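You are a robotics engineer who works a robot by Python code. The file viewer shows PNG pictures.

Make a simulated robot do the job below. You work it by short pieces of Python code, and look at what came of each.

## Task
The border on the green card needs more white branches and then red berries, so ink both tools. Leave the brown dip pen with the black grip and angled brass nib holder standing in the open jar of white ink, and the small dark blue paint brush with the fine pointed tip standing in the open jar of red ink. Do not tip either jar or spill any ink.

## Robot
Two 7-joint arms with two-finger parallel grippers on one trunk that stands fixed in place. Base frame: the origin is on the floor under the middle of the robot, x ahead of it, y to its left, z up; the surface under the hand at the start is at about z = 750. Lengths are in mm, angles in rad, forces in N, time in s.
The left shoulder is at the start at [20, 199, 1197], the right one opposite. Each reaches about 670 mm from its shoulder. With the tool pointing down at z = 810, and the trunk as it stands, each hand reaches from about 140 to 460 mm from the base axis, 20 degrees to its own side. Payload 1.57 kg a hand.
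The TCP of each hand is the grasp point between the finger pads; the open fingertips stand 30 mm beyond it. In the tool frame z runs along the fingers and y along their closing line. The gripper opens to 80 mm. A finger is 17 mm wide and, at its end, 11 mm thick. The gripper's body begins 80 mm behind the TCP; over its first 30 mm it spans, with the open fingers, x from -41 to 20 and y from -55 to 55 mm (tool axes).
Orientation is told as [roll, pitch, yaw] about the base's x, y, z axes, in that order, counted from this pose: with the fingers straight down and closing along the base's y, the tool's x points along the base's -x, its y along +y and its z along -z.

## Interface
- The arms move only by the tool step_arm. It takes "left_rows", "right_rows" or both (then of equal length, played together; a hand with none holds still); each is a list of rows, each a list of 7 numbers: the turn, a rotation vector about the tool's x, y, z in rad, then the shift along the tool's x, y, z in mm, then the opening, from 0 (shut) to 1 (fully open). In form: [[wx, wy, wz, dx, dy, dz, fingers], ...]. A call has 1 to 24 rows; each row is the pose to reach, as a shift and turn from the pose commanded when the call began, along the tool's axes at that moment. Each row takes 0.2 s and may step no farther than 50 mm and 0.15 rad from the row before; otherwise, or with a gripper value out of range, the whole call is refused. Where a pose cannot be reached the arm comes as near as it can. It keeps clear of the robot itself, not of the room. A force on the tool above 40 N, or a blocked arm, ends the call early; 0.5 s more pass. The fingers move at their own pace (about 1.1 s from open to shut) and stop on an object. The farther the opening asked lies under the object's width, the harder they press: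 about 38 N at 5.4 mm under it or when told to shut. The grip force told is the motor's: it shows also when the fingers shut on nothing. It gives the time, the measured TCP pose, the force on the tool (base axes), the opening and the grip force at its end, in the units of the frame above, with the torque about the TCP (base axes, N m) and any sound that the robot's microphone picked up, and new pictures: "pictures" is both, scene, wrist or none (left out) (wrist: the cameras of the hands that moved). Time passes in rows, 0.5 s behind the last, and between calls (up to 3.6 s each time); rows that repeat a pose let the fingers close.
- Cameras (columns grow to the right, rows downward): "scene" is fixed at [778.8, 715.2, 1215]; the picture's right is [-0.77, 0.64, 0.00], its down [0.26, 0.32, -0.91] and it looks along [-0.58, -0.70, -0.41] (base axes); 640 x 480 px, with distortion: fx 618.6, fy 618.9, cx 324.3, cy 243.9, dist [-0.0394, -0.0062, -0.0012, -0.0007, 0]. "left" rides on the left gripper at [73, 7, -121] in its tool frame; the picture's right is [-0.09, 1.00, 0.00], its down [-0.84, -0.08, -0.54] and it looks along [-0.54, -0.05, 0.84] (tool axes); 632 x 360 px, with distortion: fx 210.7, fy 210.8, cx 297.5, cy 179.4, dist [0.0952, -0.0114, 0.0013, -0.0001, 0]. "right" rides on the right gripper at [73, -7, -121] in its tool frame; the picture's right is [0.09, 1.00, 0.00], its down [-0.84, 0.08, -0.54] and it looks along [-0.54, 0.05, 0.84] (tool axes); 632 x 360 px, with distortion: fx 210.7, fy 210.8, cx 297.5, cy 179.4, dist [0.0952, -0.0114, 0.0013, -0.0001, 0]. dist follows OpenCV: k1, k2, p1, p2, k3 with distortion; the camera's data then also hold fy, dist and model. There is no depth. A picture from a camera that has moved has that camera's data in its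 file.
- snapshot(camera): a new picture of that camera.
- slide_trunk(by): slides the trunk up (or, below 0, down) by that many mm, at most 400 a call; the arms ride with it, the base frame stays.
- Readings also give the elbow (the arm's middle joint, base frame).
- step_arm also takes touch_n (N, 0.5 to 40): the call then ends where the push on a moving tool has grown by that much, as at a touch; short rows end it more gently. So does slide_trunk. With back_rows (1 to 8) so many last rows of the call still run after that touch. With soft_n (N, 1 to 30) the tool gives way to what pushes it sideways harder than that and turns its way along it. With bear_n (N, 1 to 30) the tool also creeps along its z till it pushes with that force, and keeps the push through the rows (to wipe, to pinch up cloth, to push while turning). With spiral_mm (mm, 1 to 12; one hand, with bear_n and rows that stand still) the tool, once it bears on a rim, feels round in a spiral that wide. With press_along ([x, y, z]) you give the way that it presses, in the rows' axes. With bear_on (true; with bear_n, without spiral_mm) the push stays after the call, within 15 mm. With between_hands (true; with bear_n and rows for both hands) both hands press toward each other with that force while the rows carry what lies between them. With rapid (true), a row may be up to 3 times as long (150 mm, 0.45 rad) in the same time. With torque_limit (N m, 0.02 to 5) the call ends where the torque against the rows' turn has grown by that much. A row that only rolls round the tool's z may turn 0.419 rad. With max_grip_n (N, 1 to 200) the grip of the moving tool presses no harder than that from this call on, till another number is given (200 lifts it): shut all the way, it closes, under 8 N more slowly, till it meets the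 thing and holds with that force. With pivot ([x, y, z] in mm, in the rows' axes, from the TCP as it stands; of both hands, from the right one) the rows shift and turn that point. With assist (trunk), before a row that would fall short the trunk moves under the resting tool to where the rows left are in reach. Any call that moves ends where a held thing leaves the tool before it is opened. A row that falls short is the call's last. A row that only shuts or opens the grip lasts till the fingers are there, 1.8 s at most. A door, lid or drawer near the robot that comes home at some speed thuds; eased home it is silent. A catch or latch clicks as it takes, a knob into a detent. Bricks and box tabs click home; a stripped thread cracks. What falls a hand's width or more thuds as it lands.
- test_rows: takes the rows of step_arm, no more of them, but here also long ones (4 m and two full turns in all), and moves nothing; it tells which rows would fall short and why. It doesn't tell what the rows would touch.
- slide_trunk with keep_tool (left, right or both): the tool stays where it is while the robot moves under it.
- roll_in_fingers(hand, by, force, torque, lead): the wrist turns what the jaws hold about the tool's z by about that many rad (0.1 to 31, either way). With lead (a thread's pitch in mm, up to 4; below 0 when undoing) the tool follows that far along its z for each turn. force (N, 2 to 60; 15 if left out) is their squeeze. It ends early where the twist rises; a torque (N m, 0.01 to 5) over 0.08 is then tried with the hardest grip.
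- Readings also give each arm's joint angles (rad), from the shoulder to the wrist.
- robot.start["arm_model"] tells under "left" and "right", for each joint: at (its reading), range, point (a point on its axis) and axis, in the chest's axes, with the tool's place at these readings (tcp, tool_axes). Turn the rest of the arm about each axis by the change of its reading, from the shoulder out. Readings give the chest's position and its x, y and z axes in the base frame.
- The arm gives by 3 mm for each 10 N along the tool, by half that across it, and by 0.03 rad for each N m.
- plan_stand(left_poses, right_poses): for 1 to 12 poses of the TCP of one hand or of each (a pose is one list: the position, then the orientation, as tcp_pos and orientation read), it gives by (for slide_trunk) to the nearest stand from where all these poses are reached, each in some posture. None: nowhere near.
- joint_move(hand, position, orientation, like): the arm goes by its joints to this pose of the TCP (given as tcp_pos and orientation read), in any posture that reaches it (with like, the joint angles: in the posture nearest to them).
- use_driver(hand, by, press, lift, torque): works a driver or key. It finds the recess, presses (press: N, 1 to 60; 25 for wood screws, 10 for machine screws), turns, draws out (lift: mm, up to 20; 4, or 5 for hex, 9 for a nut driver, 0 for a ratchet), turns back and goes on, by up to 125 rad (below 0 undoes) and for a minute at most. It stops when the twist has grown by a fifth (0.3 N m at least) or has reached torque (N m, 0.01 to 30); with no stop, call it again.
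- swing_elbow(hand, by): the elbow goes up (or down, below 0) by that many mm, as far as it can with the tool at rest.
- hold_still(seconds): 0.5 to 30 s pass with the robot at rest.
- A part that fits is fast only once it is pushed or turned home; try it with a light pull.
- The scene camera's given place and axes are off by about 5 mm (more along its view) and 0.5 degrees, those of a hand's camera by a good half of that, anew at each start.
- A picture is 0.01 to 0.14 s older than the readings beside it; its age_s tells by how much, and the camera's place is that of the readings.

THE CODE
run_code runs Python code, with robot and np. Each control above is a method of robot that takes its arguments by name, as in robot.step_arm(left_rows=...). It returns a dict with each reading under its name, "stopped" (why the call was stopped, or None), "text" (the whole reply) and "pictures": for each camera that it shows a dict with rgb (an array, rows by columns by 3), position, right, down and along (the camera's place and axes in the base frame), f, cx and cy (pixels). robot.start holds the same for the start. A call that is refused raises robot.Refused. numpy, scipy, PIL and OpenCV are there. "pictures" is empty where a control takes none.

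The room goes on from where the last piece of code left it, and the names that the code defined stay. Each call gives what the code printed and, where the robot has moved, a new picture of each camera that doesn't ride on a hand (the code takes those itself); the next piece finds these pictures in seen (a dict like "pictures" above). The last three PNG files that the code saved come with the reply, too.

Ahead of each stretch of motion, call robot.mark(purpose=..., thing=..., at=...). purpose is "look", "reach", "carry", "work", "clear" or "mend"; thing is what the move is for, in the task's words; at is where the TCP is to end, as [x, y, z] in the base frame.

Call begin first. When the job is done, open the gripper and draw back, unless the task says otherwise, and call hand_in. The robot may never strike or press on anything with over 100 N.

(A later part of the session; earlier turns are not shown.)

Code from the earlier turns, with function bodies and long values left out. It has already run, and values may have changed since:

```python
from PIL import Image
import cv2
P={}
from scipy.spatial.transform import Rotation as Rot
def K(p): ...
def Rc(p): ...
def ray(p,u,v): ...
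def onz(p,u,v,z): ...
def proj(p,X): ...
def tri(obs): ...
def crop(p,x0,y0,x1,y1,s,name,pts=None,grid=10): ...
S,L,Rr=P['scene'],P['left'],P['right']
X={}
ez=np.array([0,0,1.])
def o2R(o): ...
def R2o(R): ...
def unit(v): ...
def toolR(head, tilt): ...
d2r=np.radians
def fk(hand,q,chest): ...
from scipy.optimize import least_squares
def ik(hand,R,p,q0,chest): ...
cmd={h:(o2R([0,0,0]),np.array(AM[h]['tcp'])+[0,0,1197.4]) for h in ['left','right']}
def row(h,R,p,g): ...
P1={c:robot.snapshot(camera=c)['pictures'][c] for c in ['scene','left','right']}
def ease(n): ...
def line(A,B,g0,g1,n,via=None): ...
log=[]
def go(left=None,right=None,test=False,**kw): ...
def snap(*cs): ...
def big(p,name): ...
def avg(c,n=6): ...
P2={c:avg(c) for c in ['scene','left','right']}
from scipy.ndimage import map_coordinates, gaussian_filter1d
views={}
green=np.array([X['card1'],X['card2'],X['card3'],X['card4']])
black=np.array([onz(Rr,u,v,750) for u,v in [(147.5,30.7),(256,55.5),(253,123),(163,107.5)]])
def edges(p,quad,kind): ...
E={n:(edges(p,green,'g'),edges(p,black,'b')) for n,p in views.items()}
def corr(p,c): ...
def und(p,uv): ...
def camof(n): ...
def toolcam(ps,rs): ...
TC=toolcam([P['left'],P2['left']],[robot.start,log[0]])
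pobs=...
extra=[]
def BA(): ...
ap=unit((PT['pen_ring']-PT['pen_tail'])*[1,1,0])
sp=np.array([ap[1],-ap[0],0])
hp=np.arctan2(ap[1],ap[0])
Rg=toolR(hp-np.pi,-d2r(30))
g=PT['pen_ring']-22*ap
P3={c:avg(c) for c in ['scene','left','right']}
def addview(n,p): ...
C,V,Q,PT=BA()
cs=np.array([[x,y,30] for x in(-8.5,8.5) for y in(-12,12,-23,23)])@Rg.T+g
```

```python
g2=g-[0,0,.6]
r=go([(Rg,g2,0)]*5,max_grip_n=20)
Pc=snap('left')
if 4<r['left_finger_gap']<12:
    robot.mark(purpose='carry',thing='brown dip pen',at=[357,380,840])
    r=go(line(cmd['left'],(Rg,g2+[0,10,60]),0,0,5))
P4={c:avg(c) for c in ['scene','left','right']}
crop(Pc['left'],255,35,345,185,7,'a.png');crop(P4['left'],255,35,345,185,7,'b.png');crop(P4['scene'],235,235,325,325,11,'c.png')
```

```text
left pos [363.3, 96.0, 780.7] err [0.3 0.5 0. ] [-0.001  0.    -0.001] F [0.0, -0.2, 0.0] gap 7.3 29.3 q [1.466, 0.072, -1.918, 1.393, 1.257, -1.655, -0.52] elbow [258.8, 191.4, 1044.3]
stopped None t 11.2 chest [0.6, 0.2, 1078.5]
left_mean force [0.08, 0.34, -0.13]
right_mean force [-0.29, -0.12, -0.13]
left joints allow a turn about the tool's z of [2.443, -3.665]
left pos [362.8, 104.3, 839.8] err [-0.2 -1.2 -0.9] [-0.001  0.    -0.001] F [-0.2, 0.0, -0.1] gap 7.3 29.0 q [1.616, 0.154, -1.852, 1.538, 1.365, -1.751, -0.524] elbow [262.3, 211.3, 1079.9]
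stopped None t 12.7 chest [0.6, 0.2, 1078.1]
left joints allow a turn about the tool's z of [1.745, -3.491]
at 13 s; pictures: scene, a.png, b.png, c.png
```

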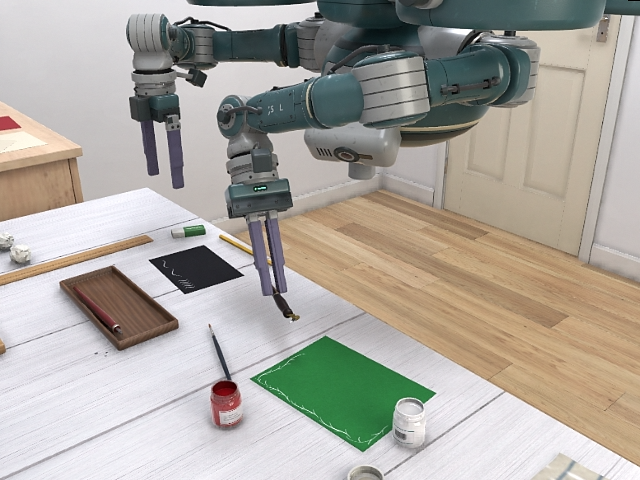

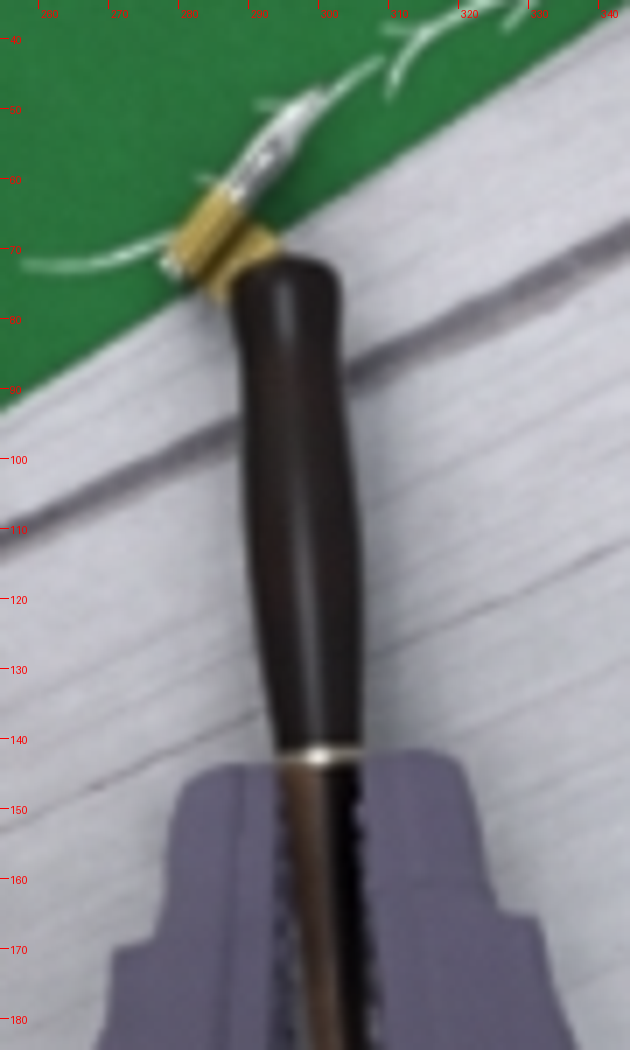

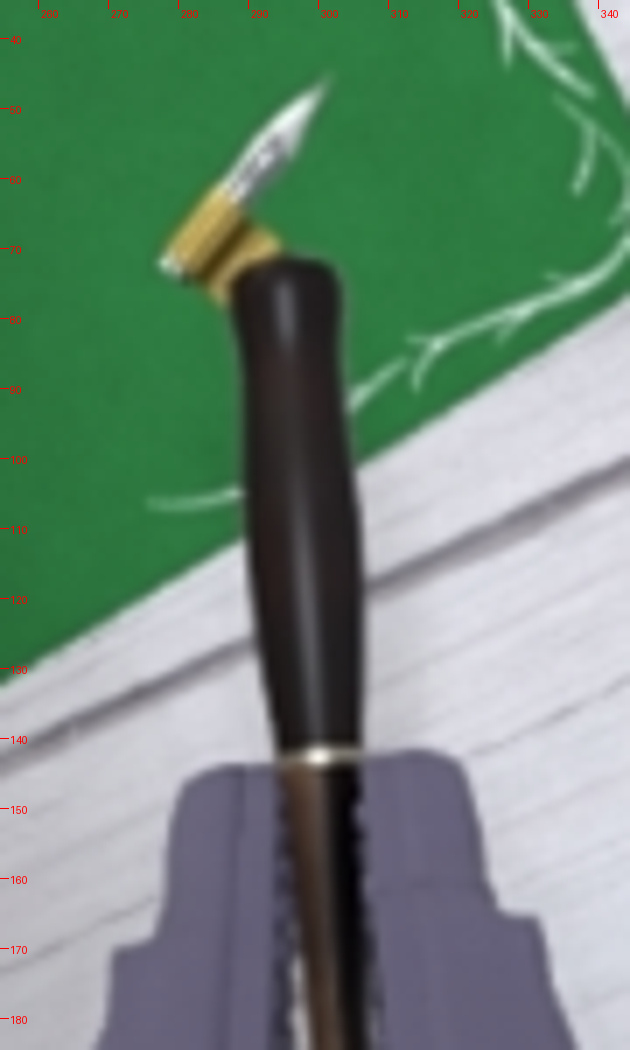

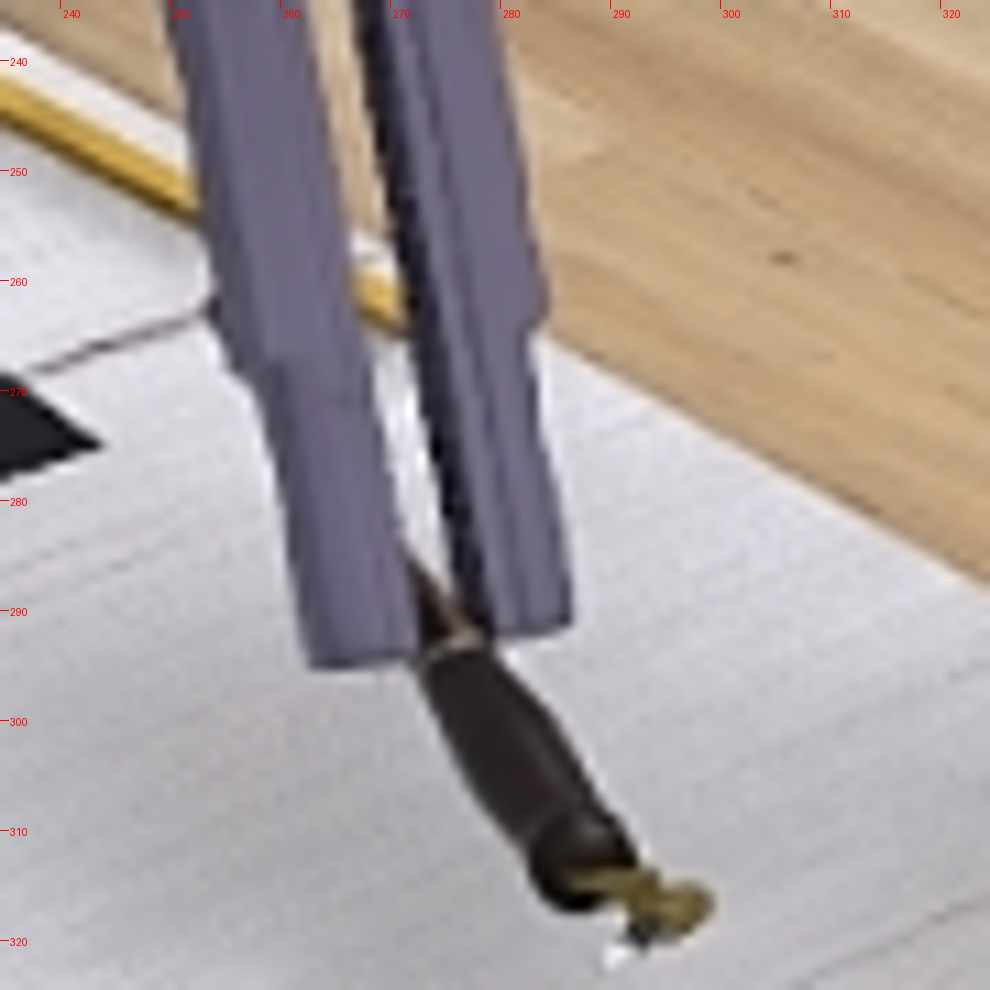

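```python
import inspect
addview('left4',P4['left'])
def BA():
    vn=[n for n in views if n!='scene'];pn=list(pobs)
    x0=np.r_[np.zeros(18),np.zeros(6*len(vn)),green[:,:2].ravel(),black[:,:2].ravel(),750,np.ravel([tri([(views[n],u,v) for n,u,v in pobs[k]])[0] for k in pn]),0,0,0]
    U={n:[np.c_[und(views[n],e[:,1:]),np.ones(len(e))] if len(e) else None for e in E[n]] for n in views}
    sc=np.r_[5,5,9,[.009]*3,[3]*3,[.005]*3,[3]*3,[.005]*3,np.tile([.5]*3+[.001]*3,len(vn))];m=len(sc)
    def un(x):
        c=x[:m]*sc;C={'scene':c[:6],'left':c[6:12],'right':c[12:18]}
        V={'scene':corr(views['scene'],C['scene'])}
        for i,n in enumerate(vn):V[n]=corr(views[n],C[camof(n)]+c[18+6*i:24+6*i])
        z=x[m+16];Q=[np.c_[x[m+8*j:m+8*j+8].reshape(4,2),[z]*4] for j in range(2)]
        return C,V,Q,dict(zip(pn,x[m+17:-3].reshape(-1,3)))
    def f(x):
        C,V,Q,PT=un(x);res=[x[:m],(Q[0][0,2]-750.4)/np.ones(8),x[-3:]/.3];eb=dict(zip(['scene','left','right'],x[-3:]))
        for n,p in V.items():
            for j in range(2):
                if U[n][j] is None:continue
                q=(Q[j]-p['position'])@Rc(p);N=np.cross(q,np.roll(q,-1,0));N/=np.linalg.norm(N[:,:2],axis=1)[:,None];N*=np.sign(N@q.mean(0))[:,None]
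                res.append(((N[E[n][j][:,0].astype(int)]*U[n][j]).sum(1)*p['f']-eb[camof(n)])/.5)
        for k in pn:
            for n,u,v in pobs[k]:res.append((proj(V[n],PT[k])[0]-[u,v])/.7)
        tc=corr(TC,C['left']);res.append([(onz(tc,279.2,145,30)[1]+onz(tc,321.4,141.3,30)[1])/2/.25])
        for fn in extra: res.append(fn(C,V))
        return np.concatenate(res)
    s=least_squares(f,x0,loss='soft_l1');print('rms',np.sqrt(np.mean(s.fun**2)),'edge bias',s.x[-3:].round(2))
    return un(s.x)
pobs['white']=[('scene',409.9,406.4),('left0',322.6,158.3),('right0',527,134.3)]
C,V,Q,PT=BA()
for k in C:print(k,C[k].round(4))
print(Q[0].round(1),{k:v.round(1) for k,v in PT.items()})
def circ(c,r,n=24): 
    t=np.linspace(0,2*np.pi,n,endpoint=False);return np.array(c)+np.c_[r*np.cos(t),r*np.sin(t),0*t]
def zoom(p,Xc,w,h,s,name,pts=None):
    u,v=proj(p,Xc)[0].round().astype(int);crop(p,u-w,v-h,u+w,v+h,s,name,None if pts is None else proj(p,pts),grid=5)
W=PT['white'];jp=np.r_[circ(W,13.5),circ([W[0],W[1],751],17)]
Sv=dict(V['scene']);Sv['rgb']=P4['scene']['rgb']
zoom(Sv,W-[0,0,20],26,32,15,'a.png',jp);zoom(V['left1'],W-[0,0,20],22,22,20,'b.png',jp);big(P4['left'],'c.png')
```

```text
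left4 51 0
rms 0.32754653016188473 edge bias [-0.05  0.18  0.1 ]
scene [-1.0122e+01 -1.4300e-01  3.8814e+00 -1.6000e-03  1.1600e-02 -3.0000e-04]
left [-2.6108e+00  1.6940e-01  4.1913e+00 -2.0000e-03 -3.0000e-04  4.0000e-04]
right [7.8240e-01 5.0500e-02 3.4667e+00 2.4000e-03 4.6000e-03 1.0000e-03]
[[316.5 162.2 750.5]
 [451.  177.  750.5]
 [431.3 357.2 750.5]
 [296.8 342.4 750.5]] {'pen_tail': array([333.2,   8.7, 753.7]), 'pen_ring': array([370.7, 116.5, 757.5]), 'br_fer': array([436.7,  71.9, 755.3]), 'white': array([377.1, 371.3, 790.6])}
at 13 s; pictures: a.png, b.png, c.png
```

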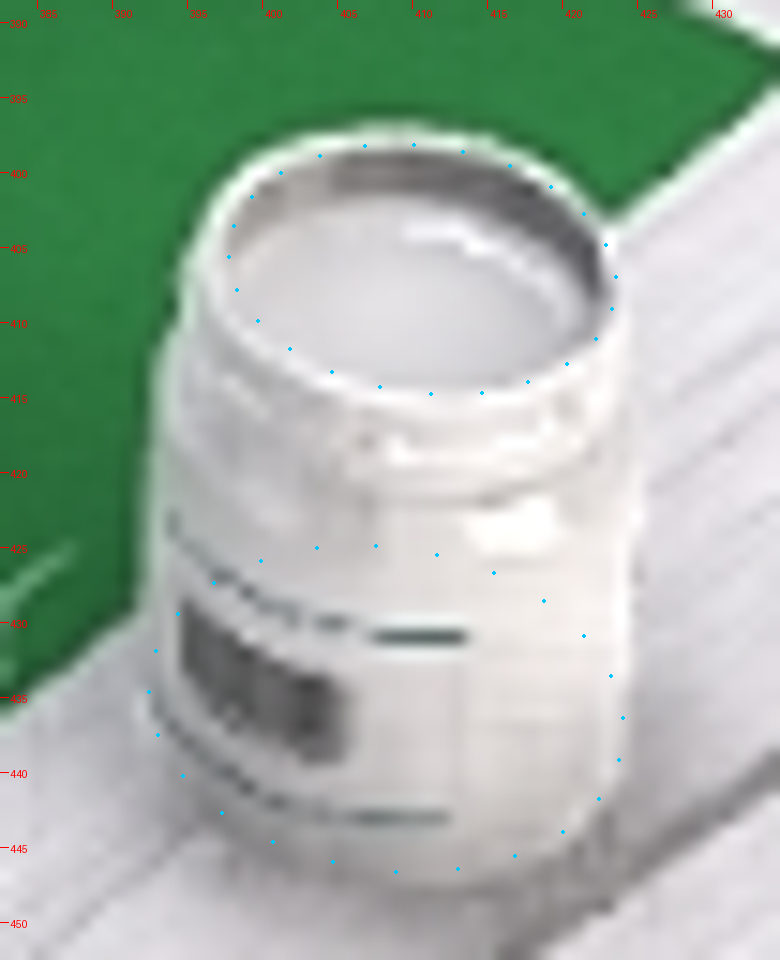

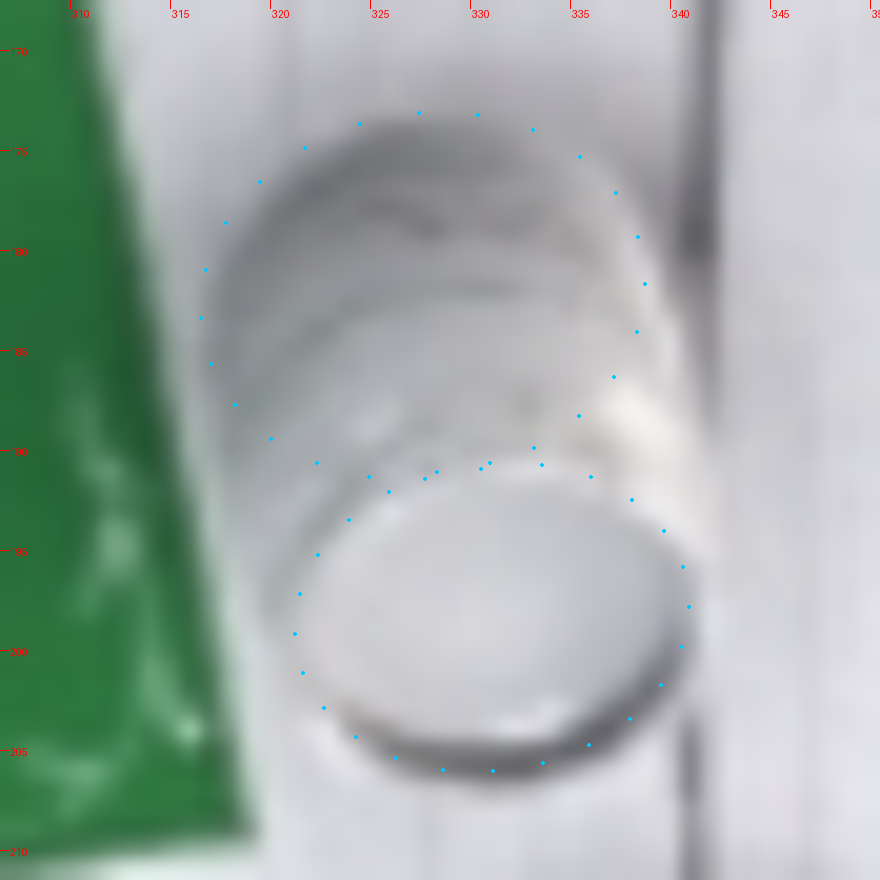

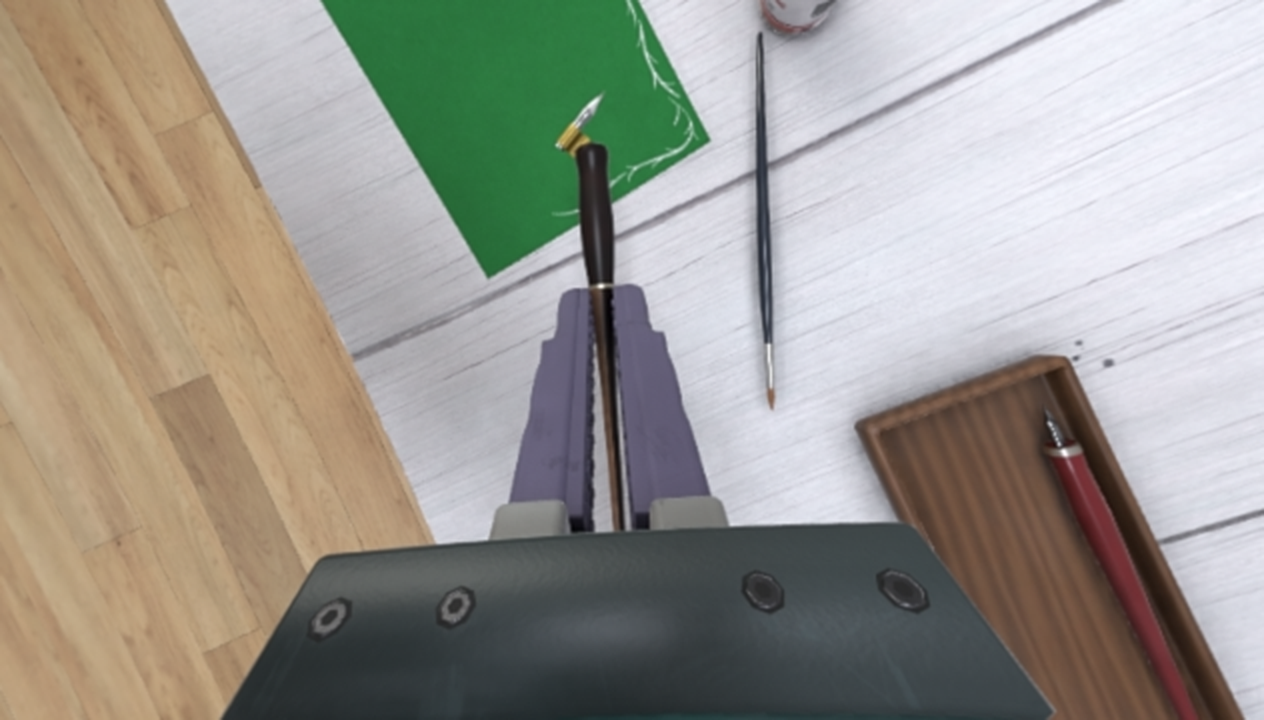

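```python
tc=corr(TC,C['left'])
def handcam(R,p,rgb=None):
    q=dict(tc);q['position']=R@tc['position']+p;q['right'],q['down'],q['along']=(R@Rc(tc)).T
    if rgb is not None:q['rgb']=rgb
    return q
hc=handcam(Rg,g2)
pen={}
for nm,u,v,z in [('tip',301.8,45,756.2),('heel',277,72,756.2),('heel2',280,75,756.2),('sh',285.5,60,756.2),('front',295.3,72.6,756.3),('ring',300,142.7,756.3)]:
    pen[nm]=Rg.T@(onz(hc,u,v,z)-g2);print(nm,pen[nm].round(1))
pa=unit(pen['front']-pen['ring']);pen['tail']=pen['ring']-114*pa;print(pa,[(k,round((v-pen['ring'])@pa,1)) for k,v in pen.items()])
head=d2r(-15);hh=np.array([np.cos(head),np.sin(head),0]);Ri=toolR(head,d2r(40));yy=Ri[:,1]
mid=(pen['tip'][1]+pen['heel'][1])/2
def penpose(x,z,lat=0):
    tip=np.array([W[0],W[1],z])+hh*x+yy*(pen['tip'][1]-mid+lat);return Ri,tip-Ri@pen['tip']
hov=penpose(2,802);print(hov[1],penpose(-7.5,755.5)[1])
lw=line(cmd['left'],hov,0,0,22,via=[385,345,950])
for R,p,_ in lw[::2]+lw[-1:]:print(p.round(),'tip',(R@pen['tip']+p).round(),'tail',(R@pen['tail']+p).round(),'cam',(R@[73,7,-121]+p).round())
print(go(lw+[(*penpose(-7.5,755.5),0)],test=True))
```

```text
tip [66.4  6.7 66.7]
heel [ 52.3 -12.9  58.5]
heel2 [ 50.3 -10.9  57.4]
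sh [58.9 -5.9 62.3]
front [50.8  0.5 57.5]
ring [ 6.9 -0.1 32.1]
[0.8659673  0.01158393 0.49996645] [('tip', np.float64(68.9)), ('heel', np.float64(52.4)), ('heel2', np.float64(50.1)), ('sh', np.float64(60.0)), ('front', np.float64(50.8)), ('ring', np.float64(0.0)), ('tail', np.float64(-114.0))]
[387.61761853 371.69719109 895.76972113] [378.44132318 374.15597202 849.26972113]
[363. 108. 842.] tip [399. 192. 817.] tail [332.  21. 818.] cam [370. 109. 983.]
[365. 129. 851.] tip [396. 213. 823.] tail [340.  39. 831.] cam [368. 138. 992.]
[369. 167. 868.] tip [391. 252. 832.] tail [356.  74. 856.] cam [ 362.  191. 1007.]
[373. 215. 886.] tip [384. 296. 840.] tail [377. 120. 888.] cam [ 350.  255. 1020.]
[377. 256. 900.] tip [379. 331. 843.] tail [396. 165. 916.] cam [ 336.  310. 1024.]
[380. 292. 909.] tip [375. 357. 841.] tail [413. 208. 940.] cam [ 320.  354. 1021.]
[383. 321. 913.] tip [373. 375. 836.] tail [426. 249. 959.] cam [ 304.  386. 1011.]
[385. 344. 913.] tip [373. 384. 828.] tail [435. 288. 971.] cam [288. 407. 994.]
[387. 360. 908.] tip [376. 386. 817.] tail [440. 322. 977.] cam [274. 416. 972.]
[387. 369. 901.] tip [379. 383. 808.] tail [441. 345. 976.] cam [265. 416. 953.]
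[388. 371. 896.] tip [381. 381. 803.] tail [440. 355. 974.] cam [261. 413. 943.]
[388. 372. 896.] tip [382. 380. 802.] tail [440. 356. 974.] cam [260. 413. 942.]
every row is in reach
at 13 s; pictures: scene
```

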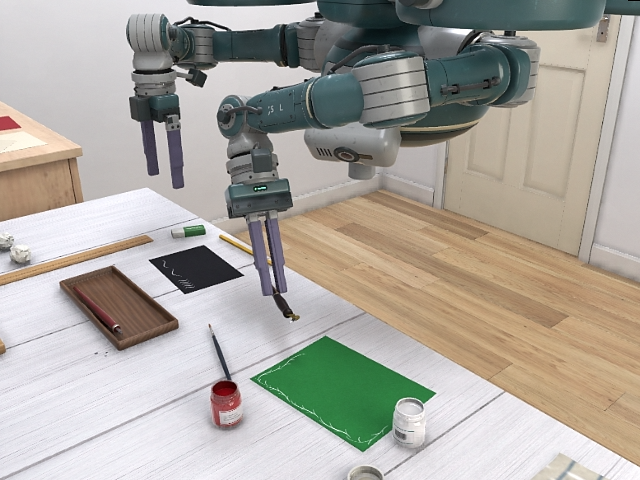

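```python
robot.mark(purpose='carry',thing='brown dip pen',at=penpose(-7.5,755.5)[1].round(1).tolist())
r=go(lw)
P5={c:avg(c) for c in ['scene','left']}
addview('left5',P5['left']);C,V,Q,PT=BA();W=PT['white'];print(W);tc=corr(TC,C['left'])
for k in C:print(k,C[k].round(4))
def scn(p): q=dict(V['scene']);q['rgb']=p['rgb'];return q
pp=np.array(list(pen.values()))@cmd['left'][0].T+cmd['left'][1]
jp=np.r_[circ(W,13.5),pp]
zoom(scn(P5['scene']),W+[0,0,20],45,60,9,'a.png',jp);zoom(V['left5'],W+[0,0,5],35,35,14,'b.png',jp);big(P5['left'],'c.png')
```

```text
left pos [386.7, 372.0, 895.3] err [-0.9  0.3 -0.5] [ 0.002 -0.001  0.001] F [-0.3, -0.3, 0.6] gap 7.2 29.1 q [1.511, 1.607, -1.599, 1.876, 1.534, -0.791, 0.014] elbow [38.8, 439.3, 1073.6]
stopped None t 17.4 chest [0.5, 0.2, 1078.1]
left joints allow a turn about the tool's z of [2.967, -2.967]
left5 49 0
rms 0.37135794541258066 edge bias [-0.06  0.18  0.08]
[377.03434765 371.10204166 790.54827839]
scene [-9.9202e+00  1.7600e-02  4.4577e+00 -1.5000e-03  1.1200e-02 -3.0000e-04]
left [-2.5667e+00  4.7360e-01  4.3536e+00 -1.3000e-03 -4.0000e-04  1.0000e-04]
right [6.6950e-01 5.2400e-02 3.5509e+00 2.5000e-03 4.6000e-03 8.0000e-04]
at 17 s; pictures: scene, a.png, b.png, c.png
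```

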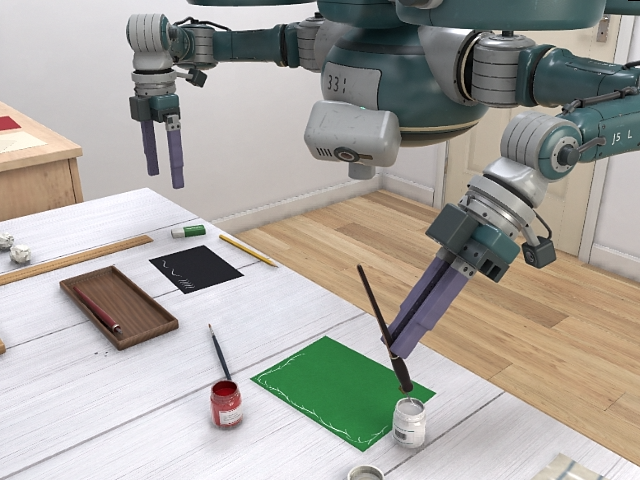

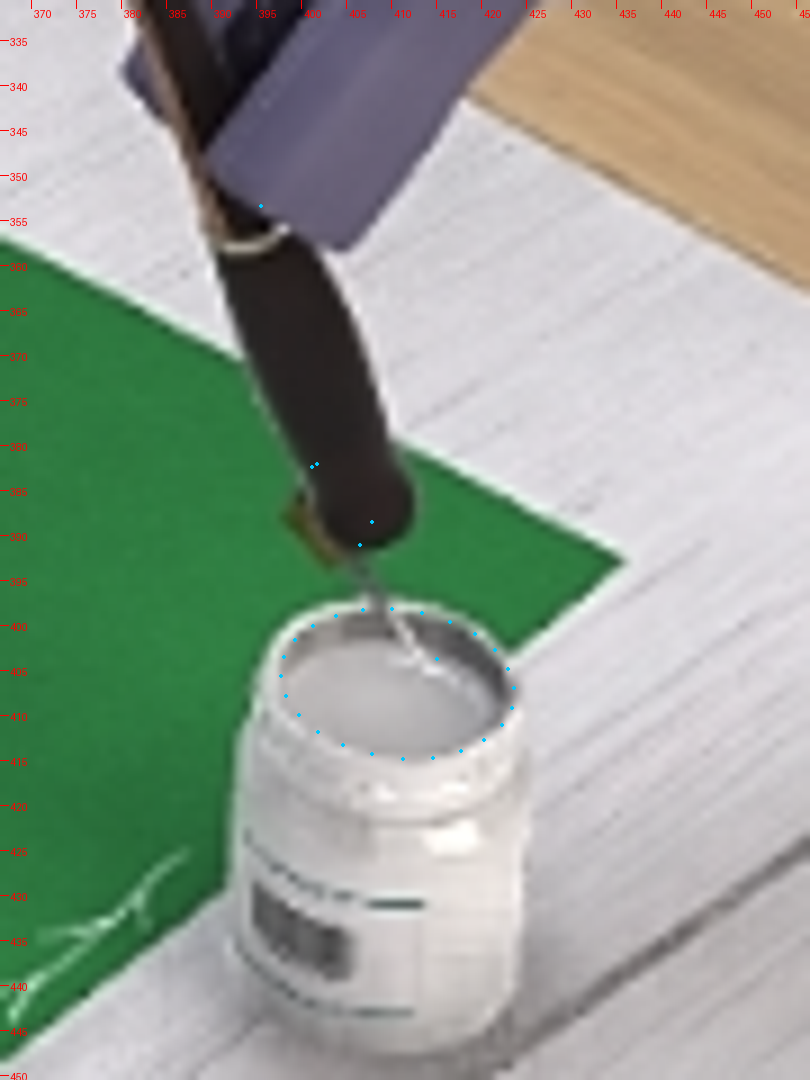

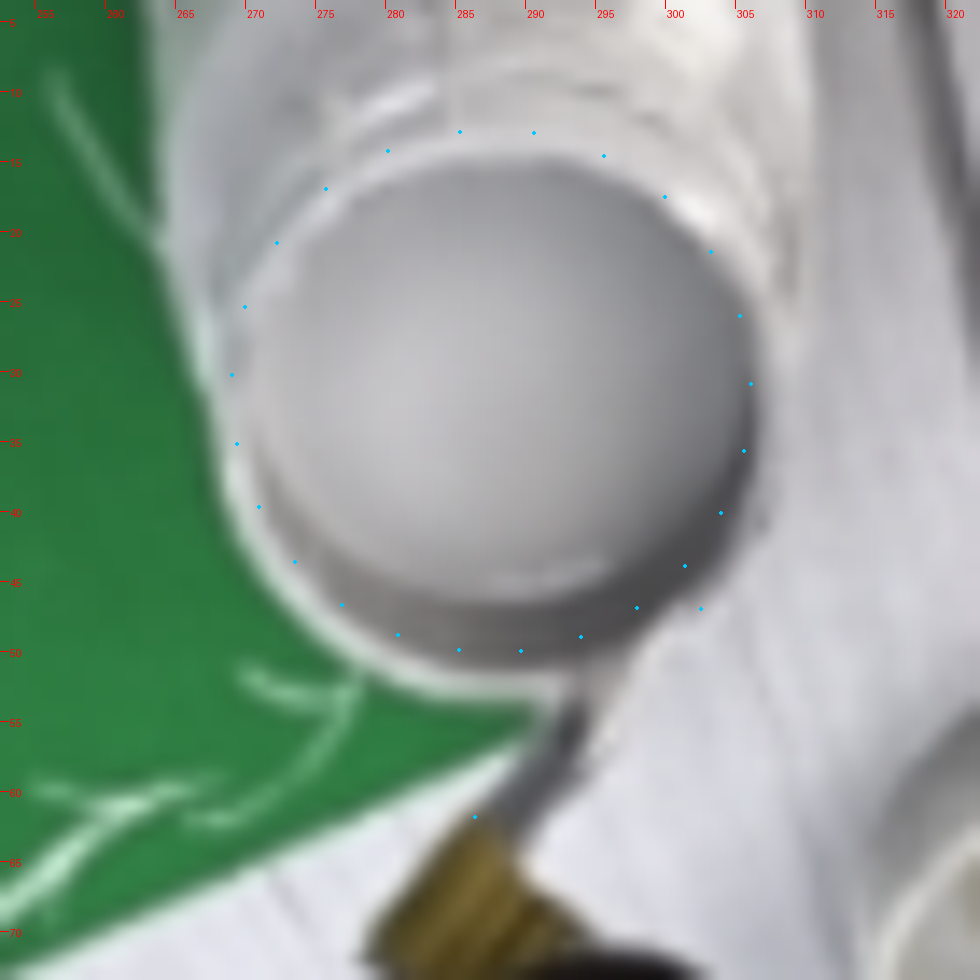

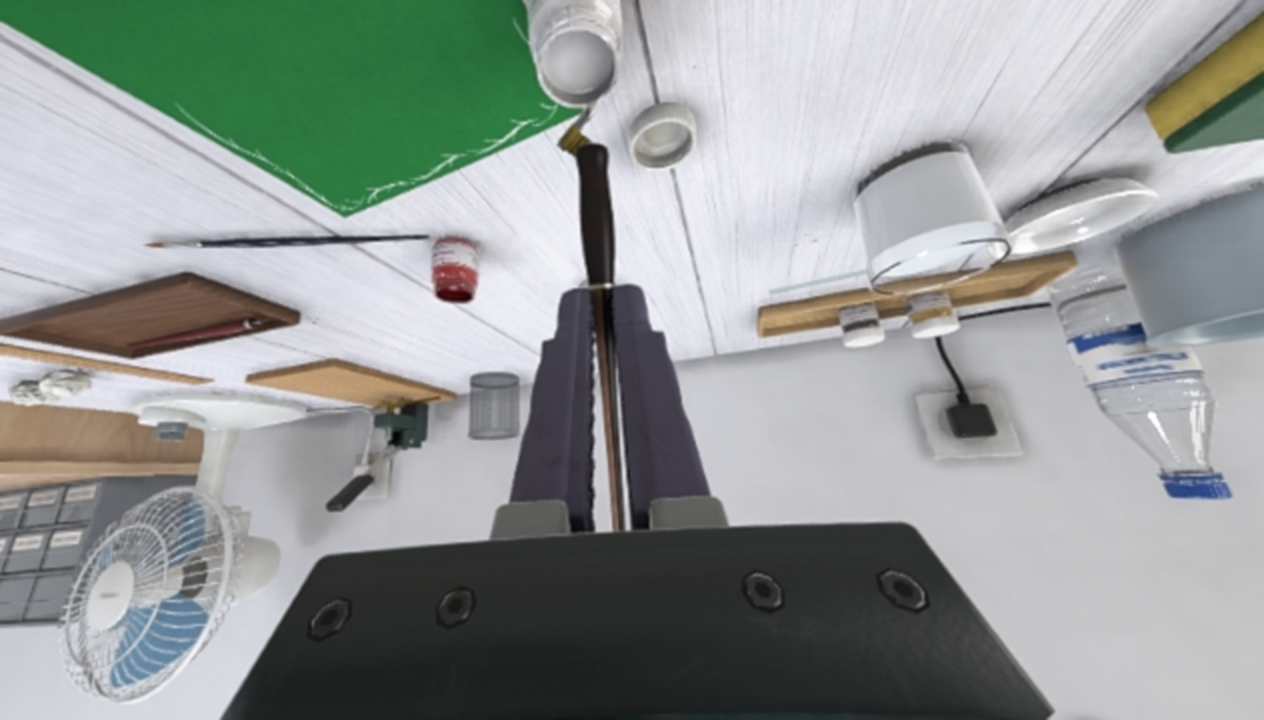

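```python
e=proj(V['left5'],circ(W,13.5,360));ec=(e.max(0)+e.min(0))/2;pc=proj(V['left5'],W)[0];print(ec,pc,e.max(0)-e.min(0))
uv=pc+np.array([288.2,33.0])-ec
W5,er=tri([(V['left5'],*uv),(V['scene'],410.2,406.4)]);print(W5,er)
for nm,a,b in [('ring',(300,142.7),(394.3,355)),('front',(295.3,72.6),(407.2,387.5)),('tip',(301.8,45),(413.8,404.8)),('barrel',(283.5,66.8),(402,389))]:
    Xp,er=tri([(V['left5'],*a),(V['scene'],*b)]);d=Xp-W5
    m=cmd['left'][0]@pen.get(nm,(pen['sh']+pen['heel2'])/2)+cmd['left'][1]-W
    print(nm,er,'meas',np.round([d@hh,d@yy,d[2]],1),'model',np.round([m@hh,m@yy,m[2]],1))
print(proj(V['scene'],pp[-1]), V['left5']['position']-handcam(*cmd['left'])['position'])
zoom(scn(P5['scene']),pp[-1],20,20,14,'a.png',pp);crop(P5['left'],255,35,345,185,7,'b.png')
```

```text
[287.60166603  31.44514314] [287.7191592   33.15128667] [37.13927947 37.34321967]
[377.91198241 371.2108008  790.98281103] [0.0, 0.0]
ring [0.2, 0.2] meas [25.6  2.4 74. ] model [25.5  3.2 76.2]
front [0.7, 0.7] meas [ 6.6  2.4 27.7] model [ 8.1  3.8 28.5]
tip [0.4, 0.4] meas [1.7 9.  9. ] model [ 2.  10.  11.5]
barrel [0.5, 0.5] meas [ 7.4 -5.9 20.5] model [ 6.7 -5.1 24.3]
[[363.23448381 261.69625187]] [-1.46312608 -0.94318212 -0.66067975]
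at 17 s; pictures: a.png, b.png
```

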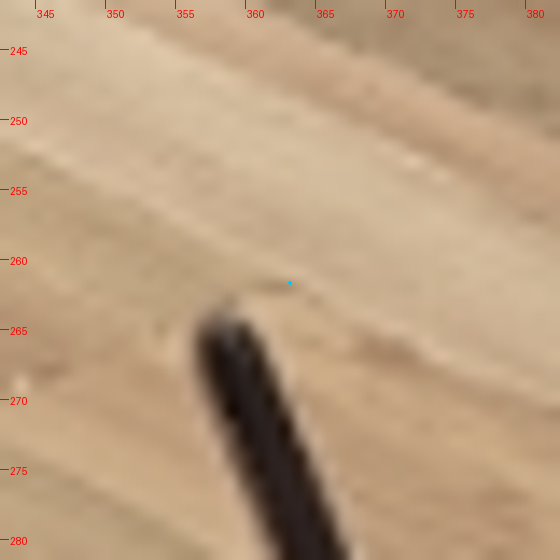

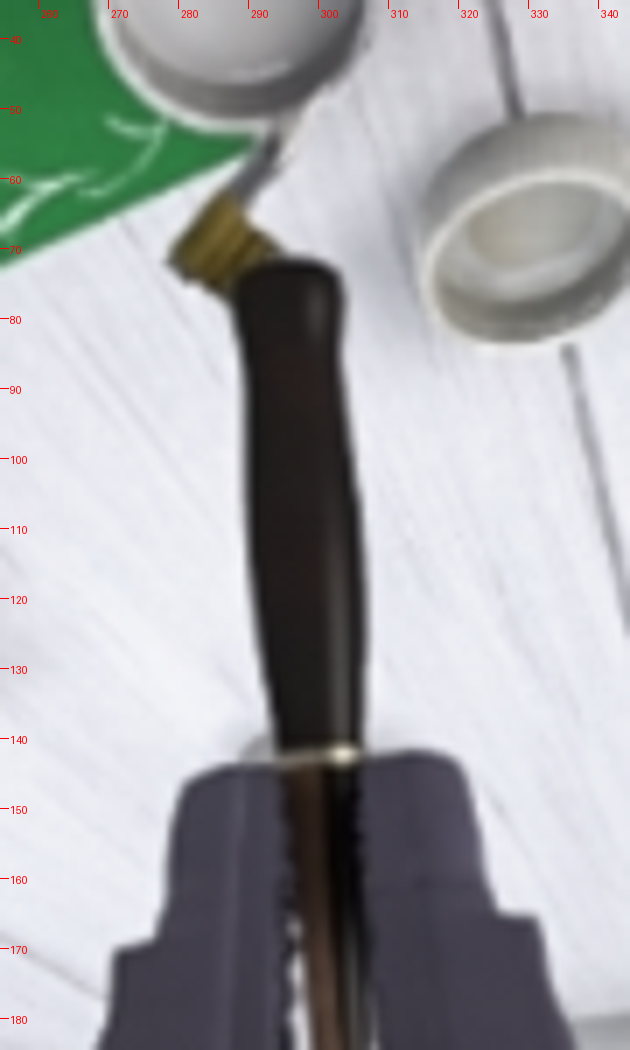

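```python
p0=cmd['left'][1].copy()
lw=[]
for dz in np.linspace(0,44,12)[1:]:
    dx=np.interp(dz,[0,9,22,30,44],[0,-3.3,-7.6,-8.8,-9.3]);lw.append((Ri,p0+hh*dx+yy*np.interp(dz,[0,9,30,44],[0,.8,.8,.4])-ez*dz,0))
r=go(lw,touch_n=2.5)
P6={c:avg(c) for c in ['scene','left']}
W=W5;jp=circ(W,13.5)
zoom(scn(P6['scene']),W+[0,0,5],45,50,10,'a.png',jp);zoom(corr(P6['left'],C['left']),W+[0,0,5],50,50,10,'b.png',jp)
```

```text
left pos [379.1, 374.9, 850.7] err [ 0.4  0.4 -1.1] [ 0.005 -0.     0.002] F [-0.5, 0.2, 0.3] gap 7.2 29.4 q [1.408, 1.607, -1.681, 1.862, 1.487, -0.611, 0.007] elbow [35.9, 440.0, 1074.8]
stopped None t 20.0 chest [0.5, 0.2, 1078.1]
left joints allow a turn about the tool's z of [2.967, -2.967]
at 20 s; pictures: scene, a.png, b.png
```

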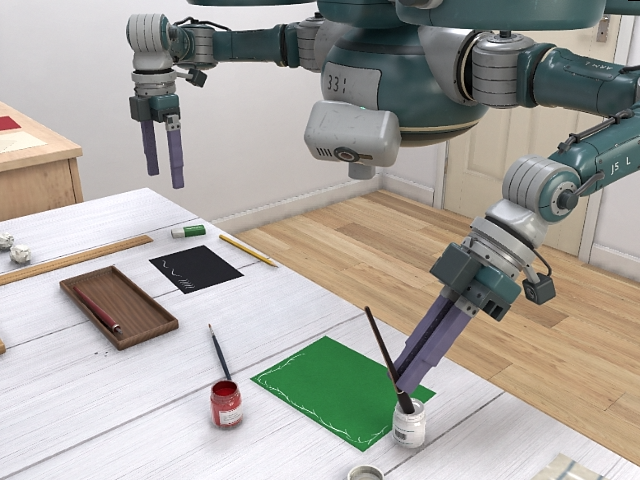

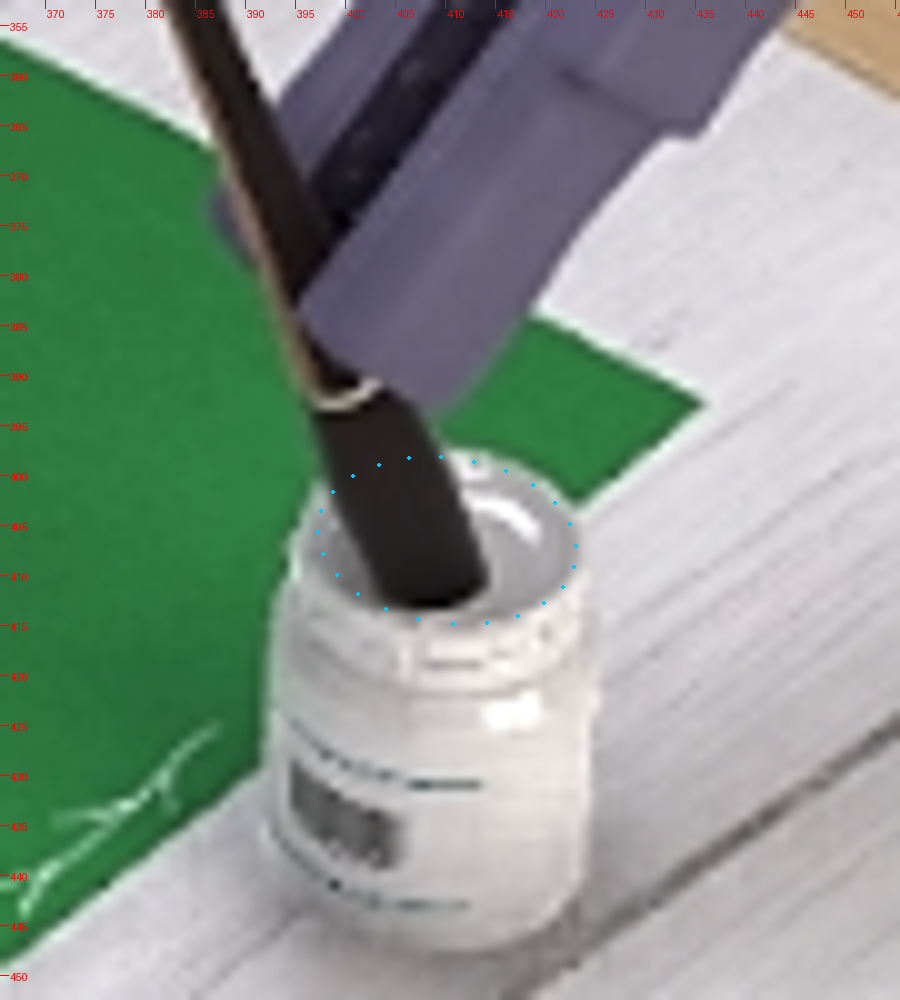

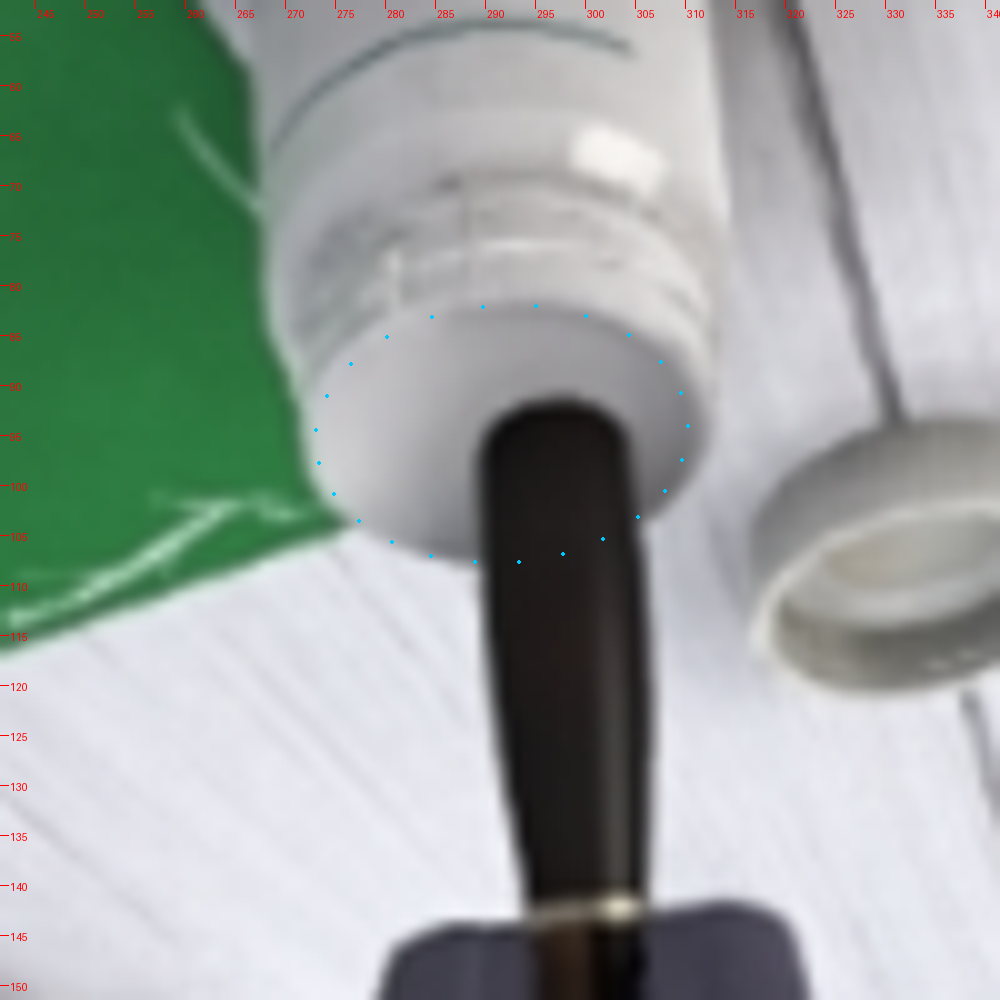

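```python
a=P5['scene']['rgb'][385:465,380:440];b=P6['scene']['rgb'][385:465,380:440]
d=np.clip(128+3*(b.astype(int)-a),0,255).astype(np.uint8)
Image.fromarray(np.hstack([a,b,d])).resize((180*8,80*8),Image.BICUBIC).save('a.png')
crop(P6['left'],235,0,355,125,9,'b.png')
print(r['text'])
```

```text
t: 20.0
left_tcp_pos: [379.1, 374.9, 850.7]
left_orientation: [0.006, -0.697, -0.264]
left_ft_force: [-0.5, 0.2, 0.3]
left_torque: [0.02, 0.01, 0.0]
left_finger_gap: 7.2
left_gripper_force: 29.4
left_joint angles: [1.408, 1.607, -1.681, 1.862, 1.487, -0.611, 0.007]
left_elbow: [35.9, 440.0, 1074.8]
right_tcp_pos: [339.2, -230.6, 904.6]
right_orientation: [0.001, 0.0, 0.0]
right_ft_force: [-1.1, -0.3, 0.7]
right_torque: [0.02, 0.0, -0.01]
right_finger_gap: 80.1
right_gripper_force: 0.0
right_joint angles: [1.464, 0.944, -1.274, 1.82, -1.58, 1.789, -2.276]
right_elbow: [177.3, -378.2, 1066.9]
left joints allow a turn about the tool's z of: [2.967, -2.967]
trunk travel left (down, up): [-452.0, 788.0]
chest position: [0.5, 0.2, 1078.1]
chest axes: [[1.0, 0.0, -0.0001], [0.0, 1.0, 0.0], [0.0001, 0.0, 1.0]]
at 20 s; pictures: a.png, b.png
```

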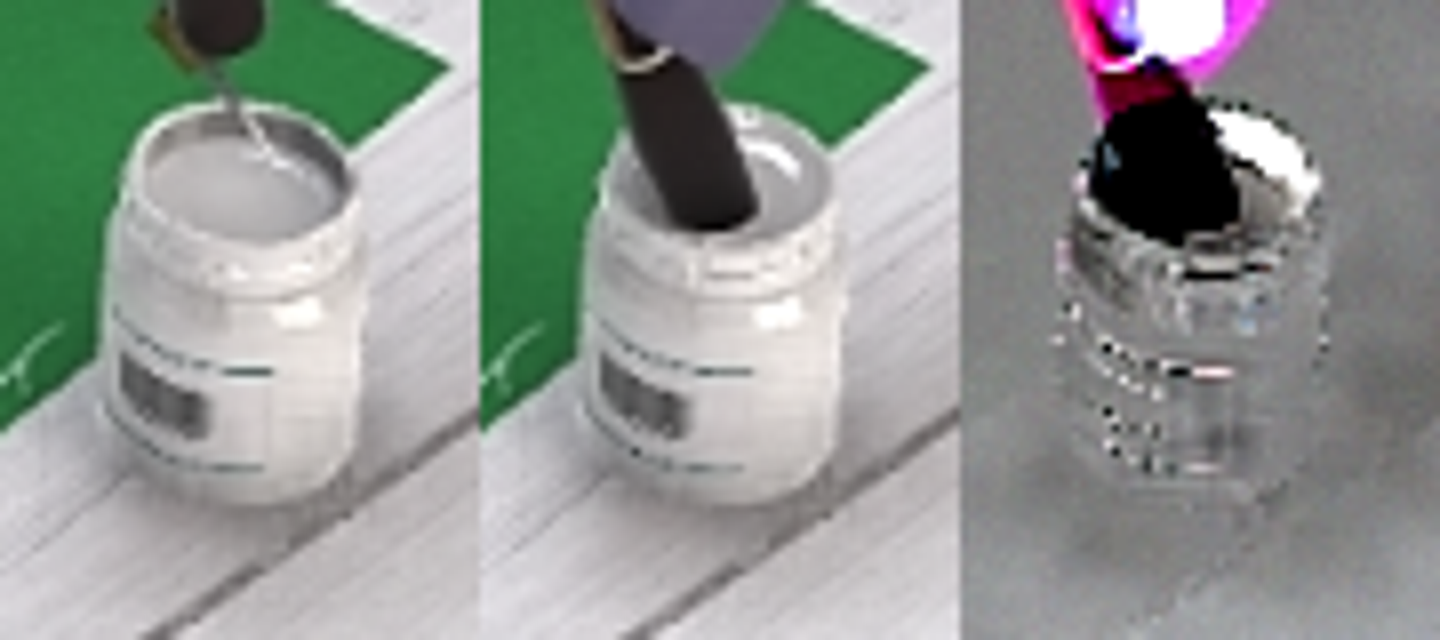

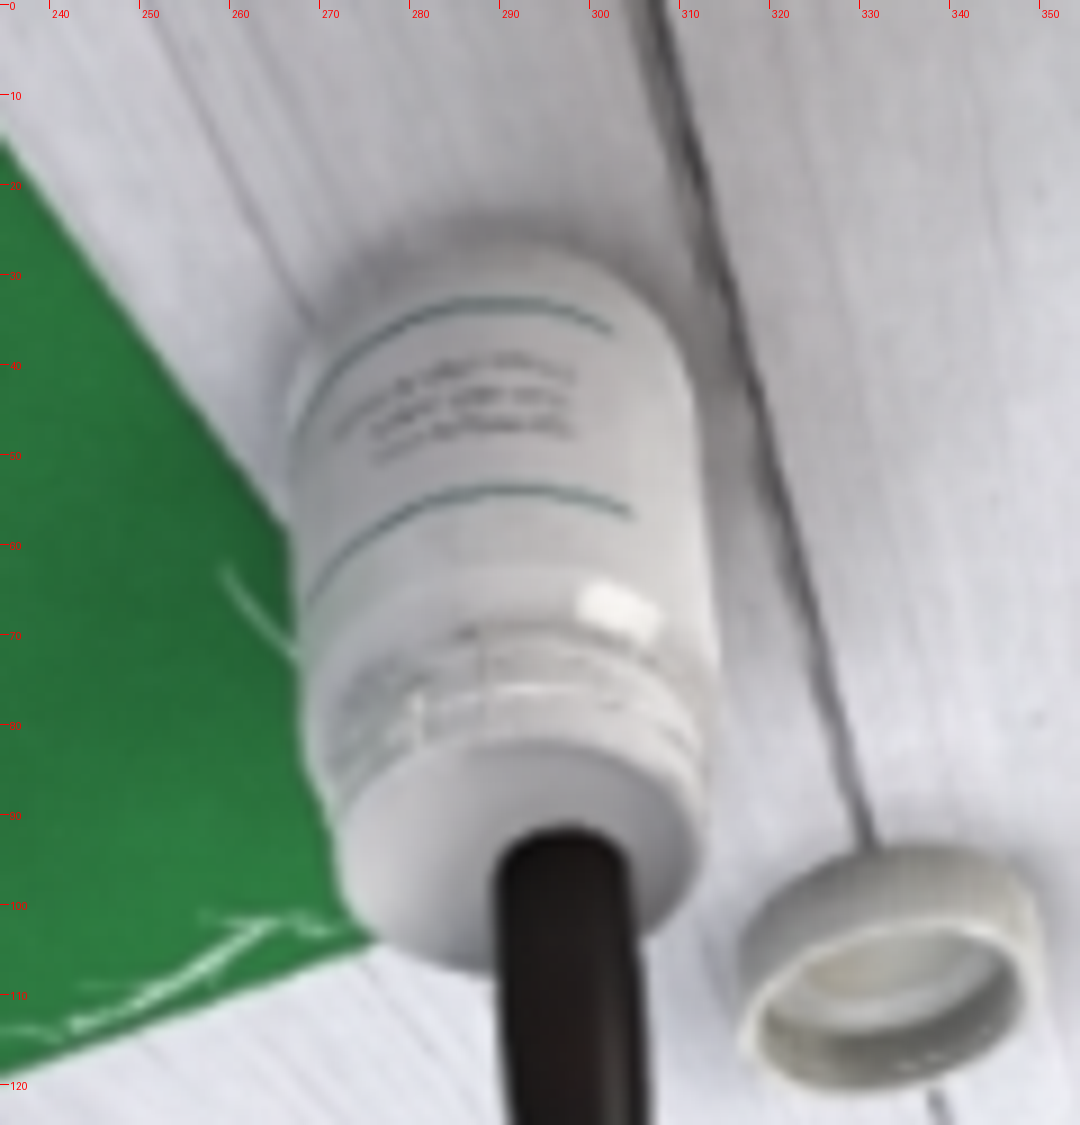

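```python
Rk,pk=cmd['left'];piv=pen['front']-18.5*pa
Rn=toolR(head,d2r(37.5));pn=Rk@piv+pk-Rn@piv-ez*2.0-yy*.7+hh*-0.3
r=go(line(cmd['left'],(Rn,pn),0,0,4),touch_n=1.8)
P7={c:avg(c) for c in ['scene','left']}
a=P6['scene']['rgb'][385:465,380:440];b=P7['scene']['rgb'][385:465,380:440]
d=np.clip(128+3*(b.astype(int)-a),0,255).astype(np.uint8)
Image.fromarray(np.hstack([a,b,d])).resize((180*8,80*8),Image.BICUBIC).save('a.png')
crop(P7['left'],235,0,355,155,7,'b.png')
```

```text
left pos [379.8, 373.2, 849.7] err [-1.  -0.  -0.2] [-0.004 -0.     0.001] F [-0.6, 0.0, -0.7] gap 7.2 29.9 q [1.415, 1.576, -1.667, 1.838, 1.499, -0.672, 0.012] elbow [45.0, 438.7, 1069.9]
stopped None t 21.0 chest [0.6, 0.2, 1078.1]
left joints allow a turn about the tool's z of [2.967, -2.967]
at 21 s; pictures: scene, a.png, b.png
```

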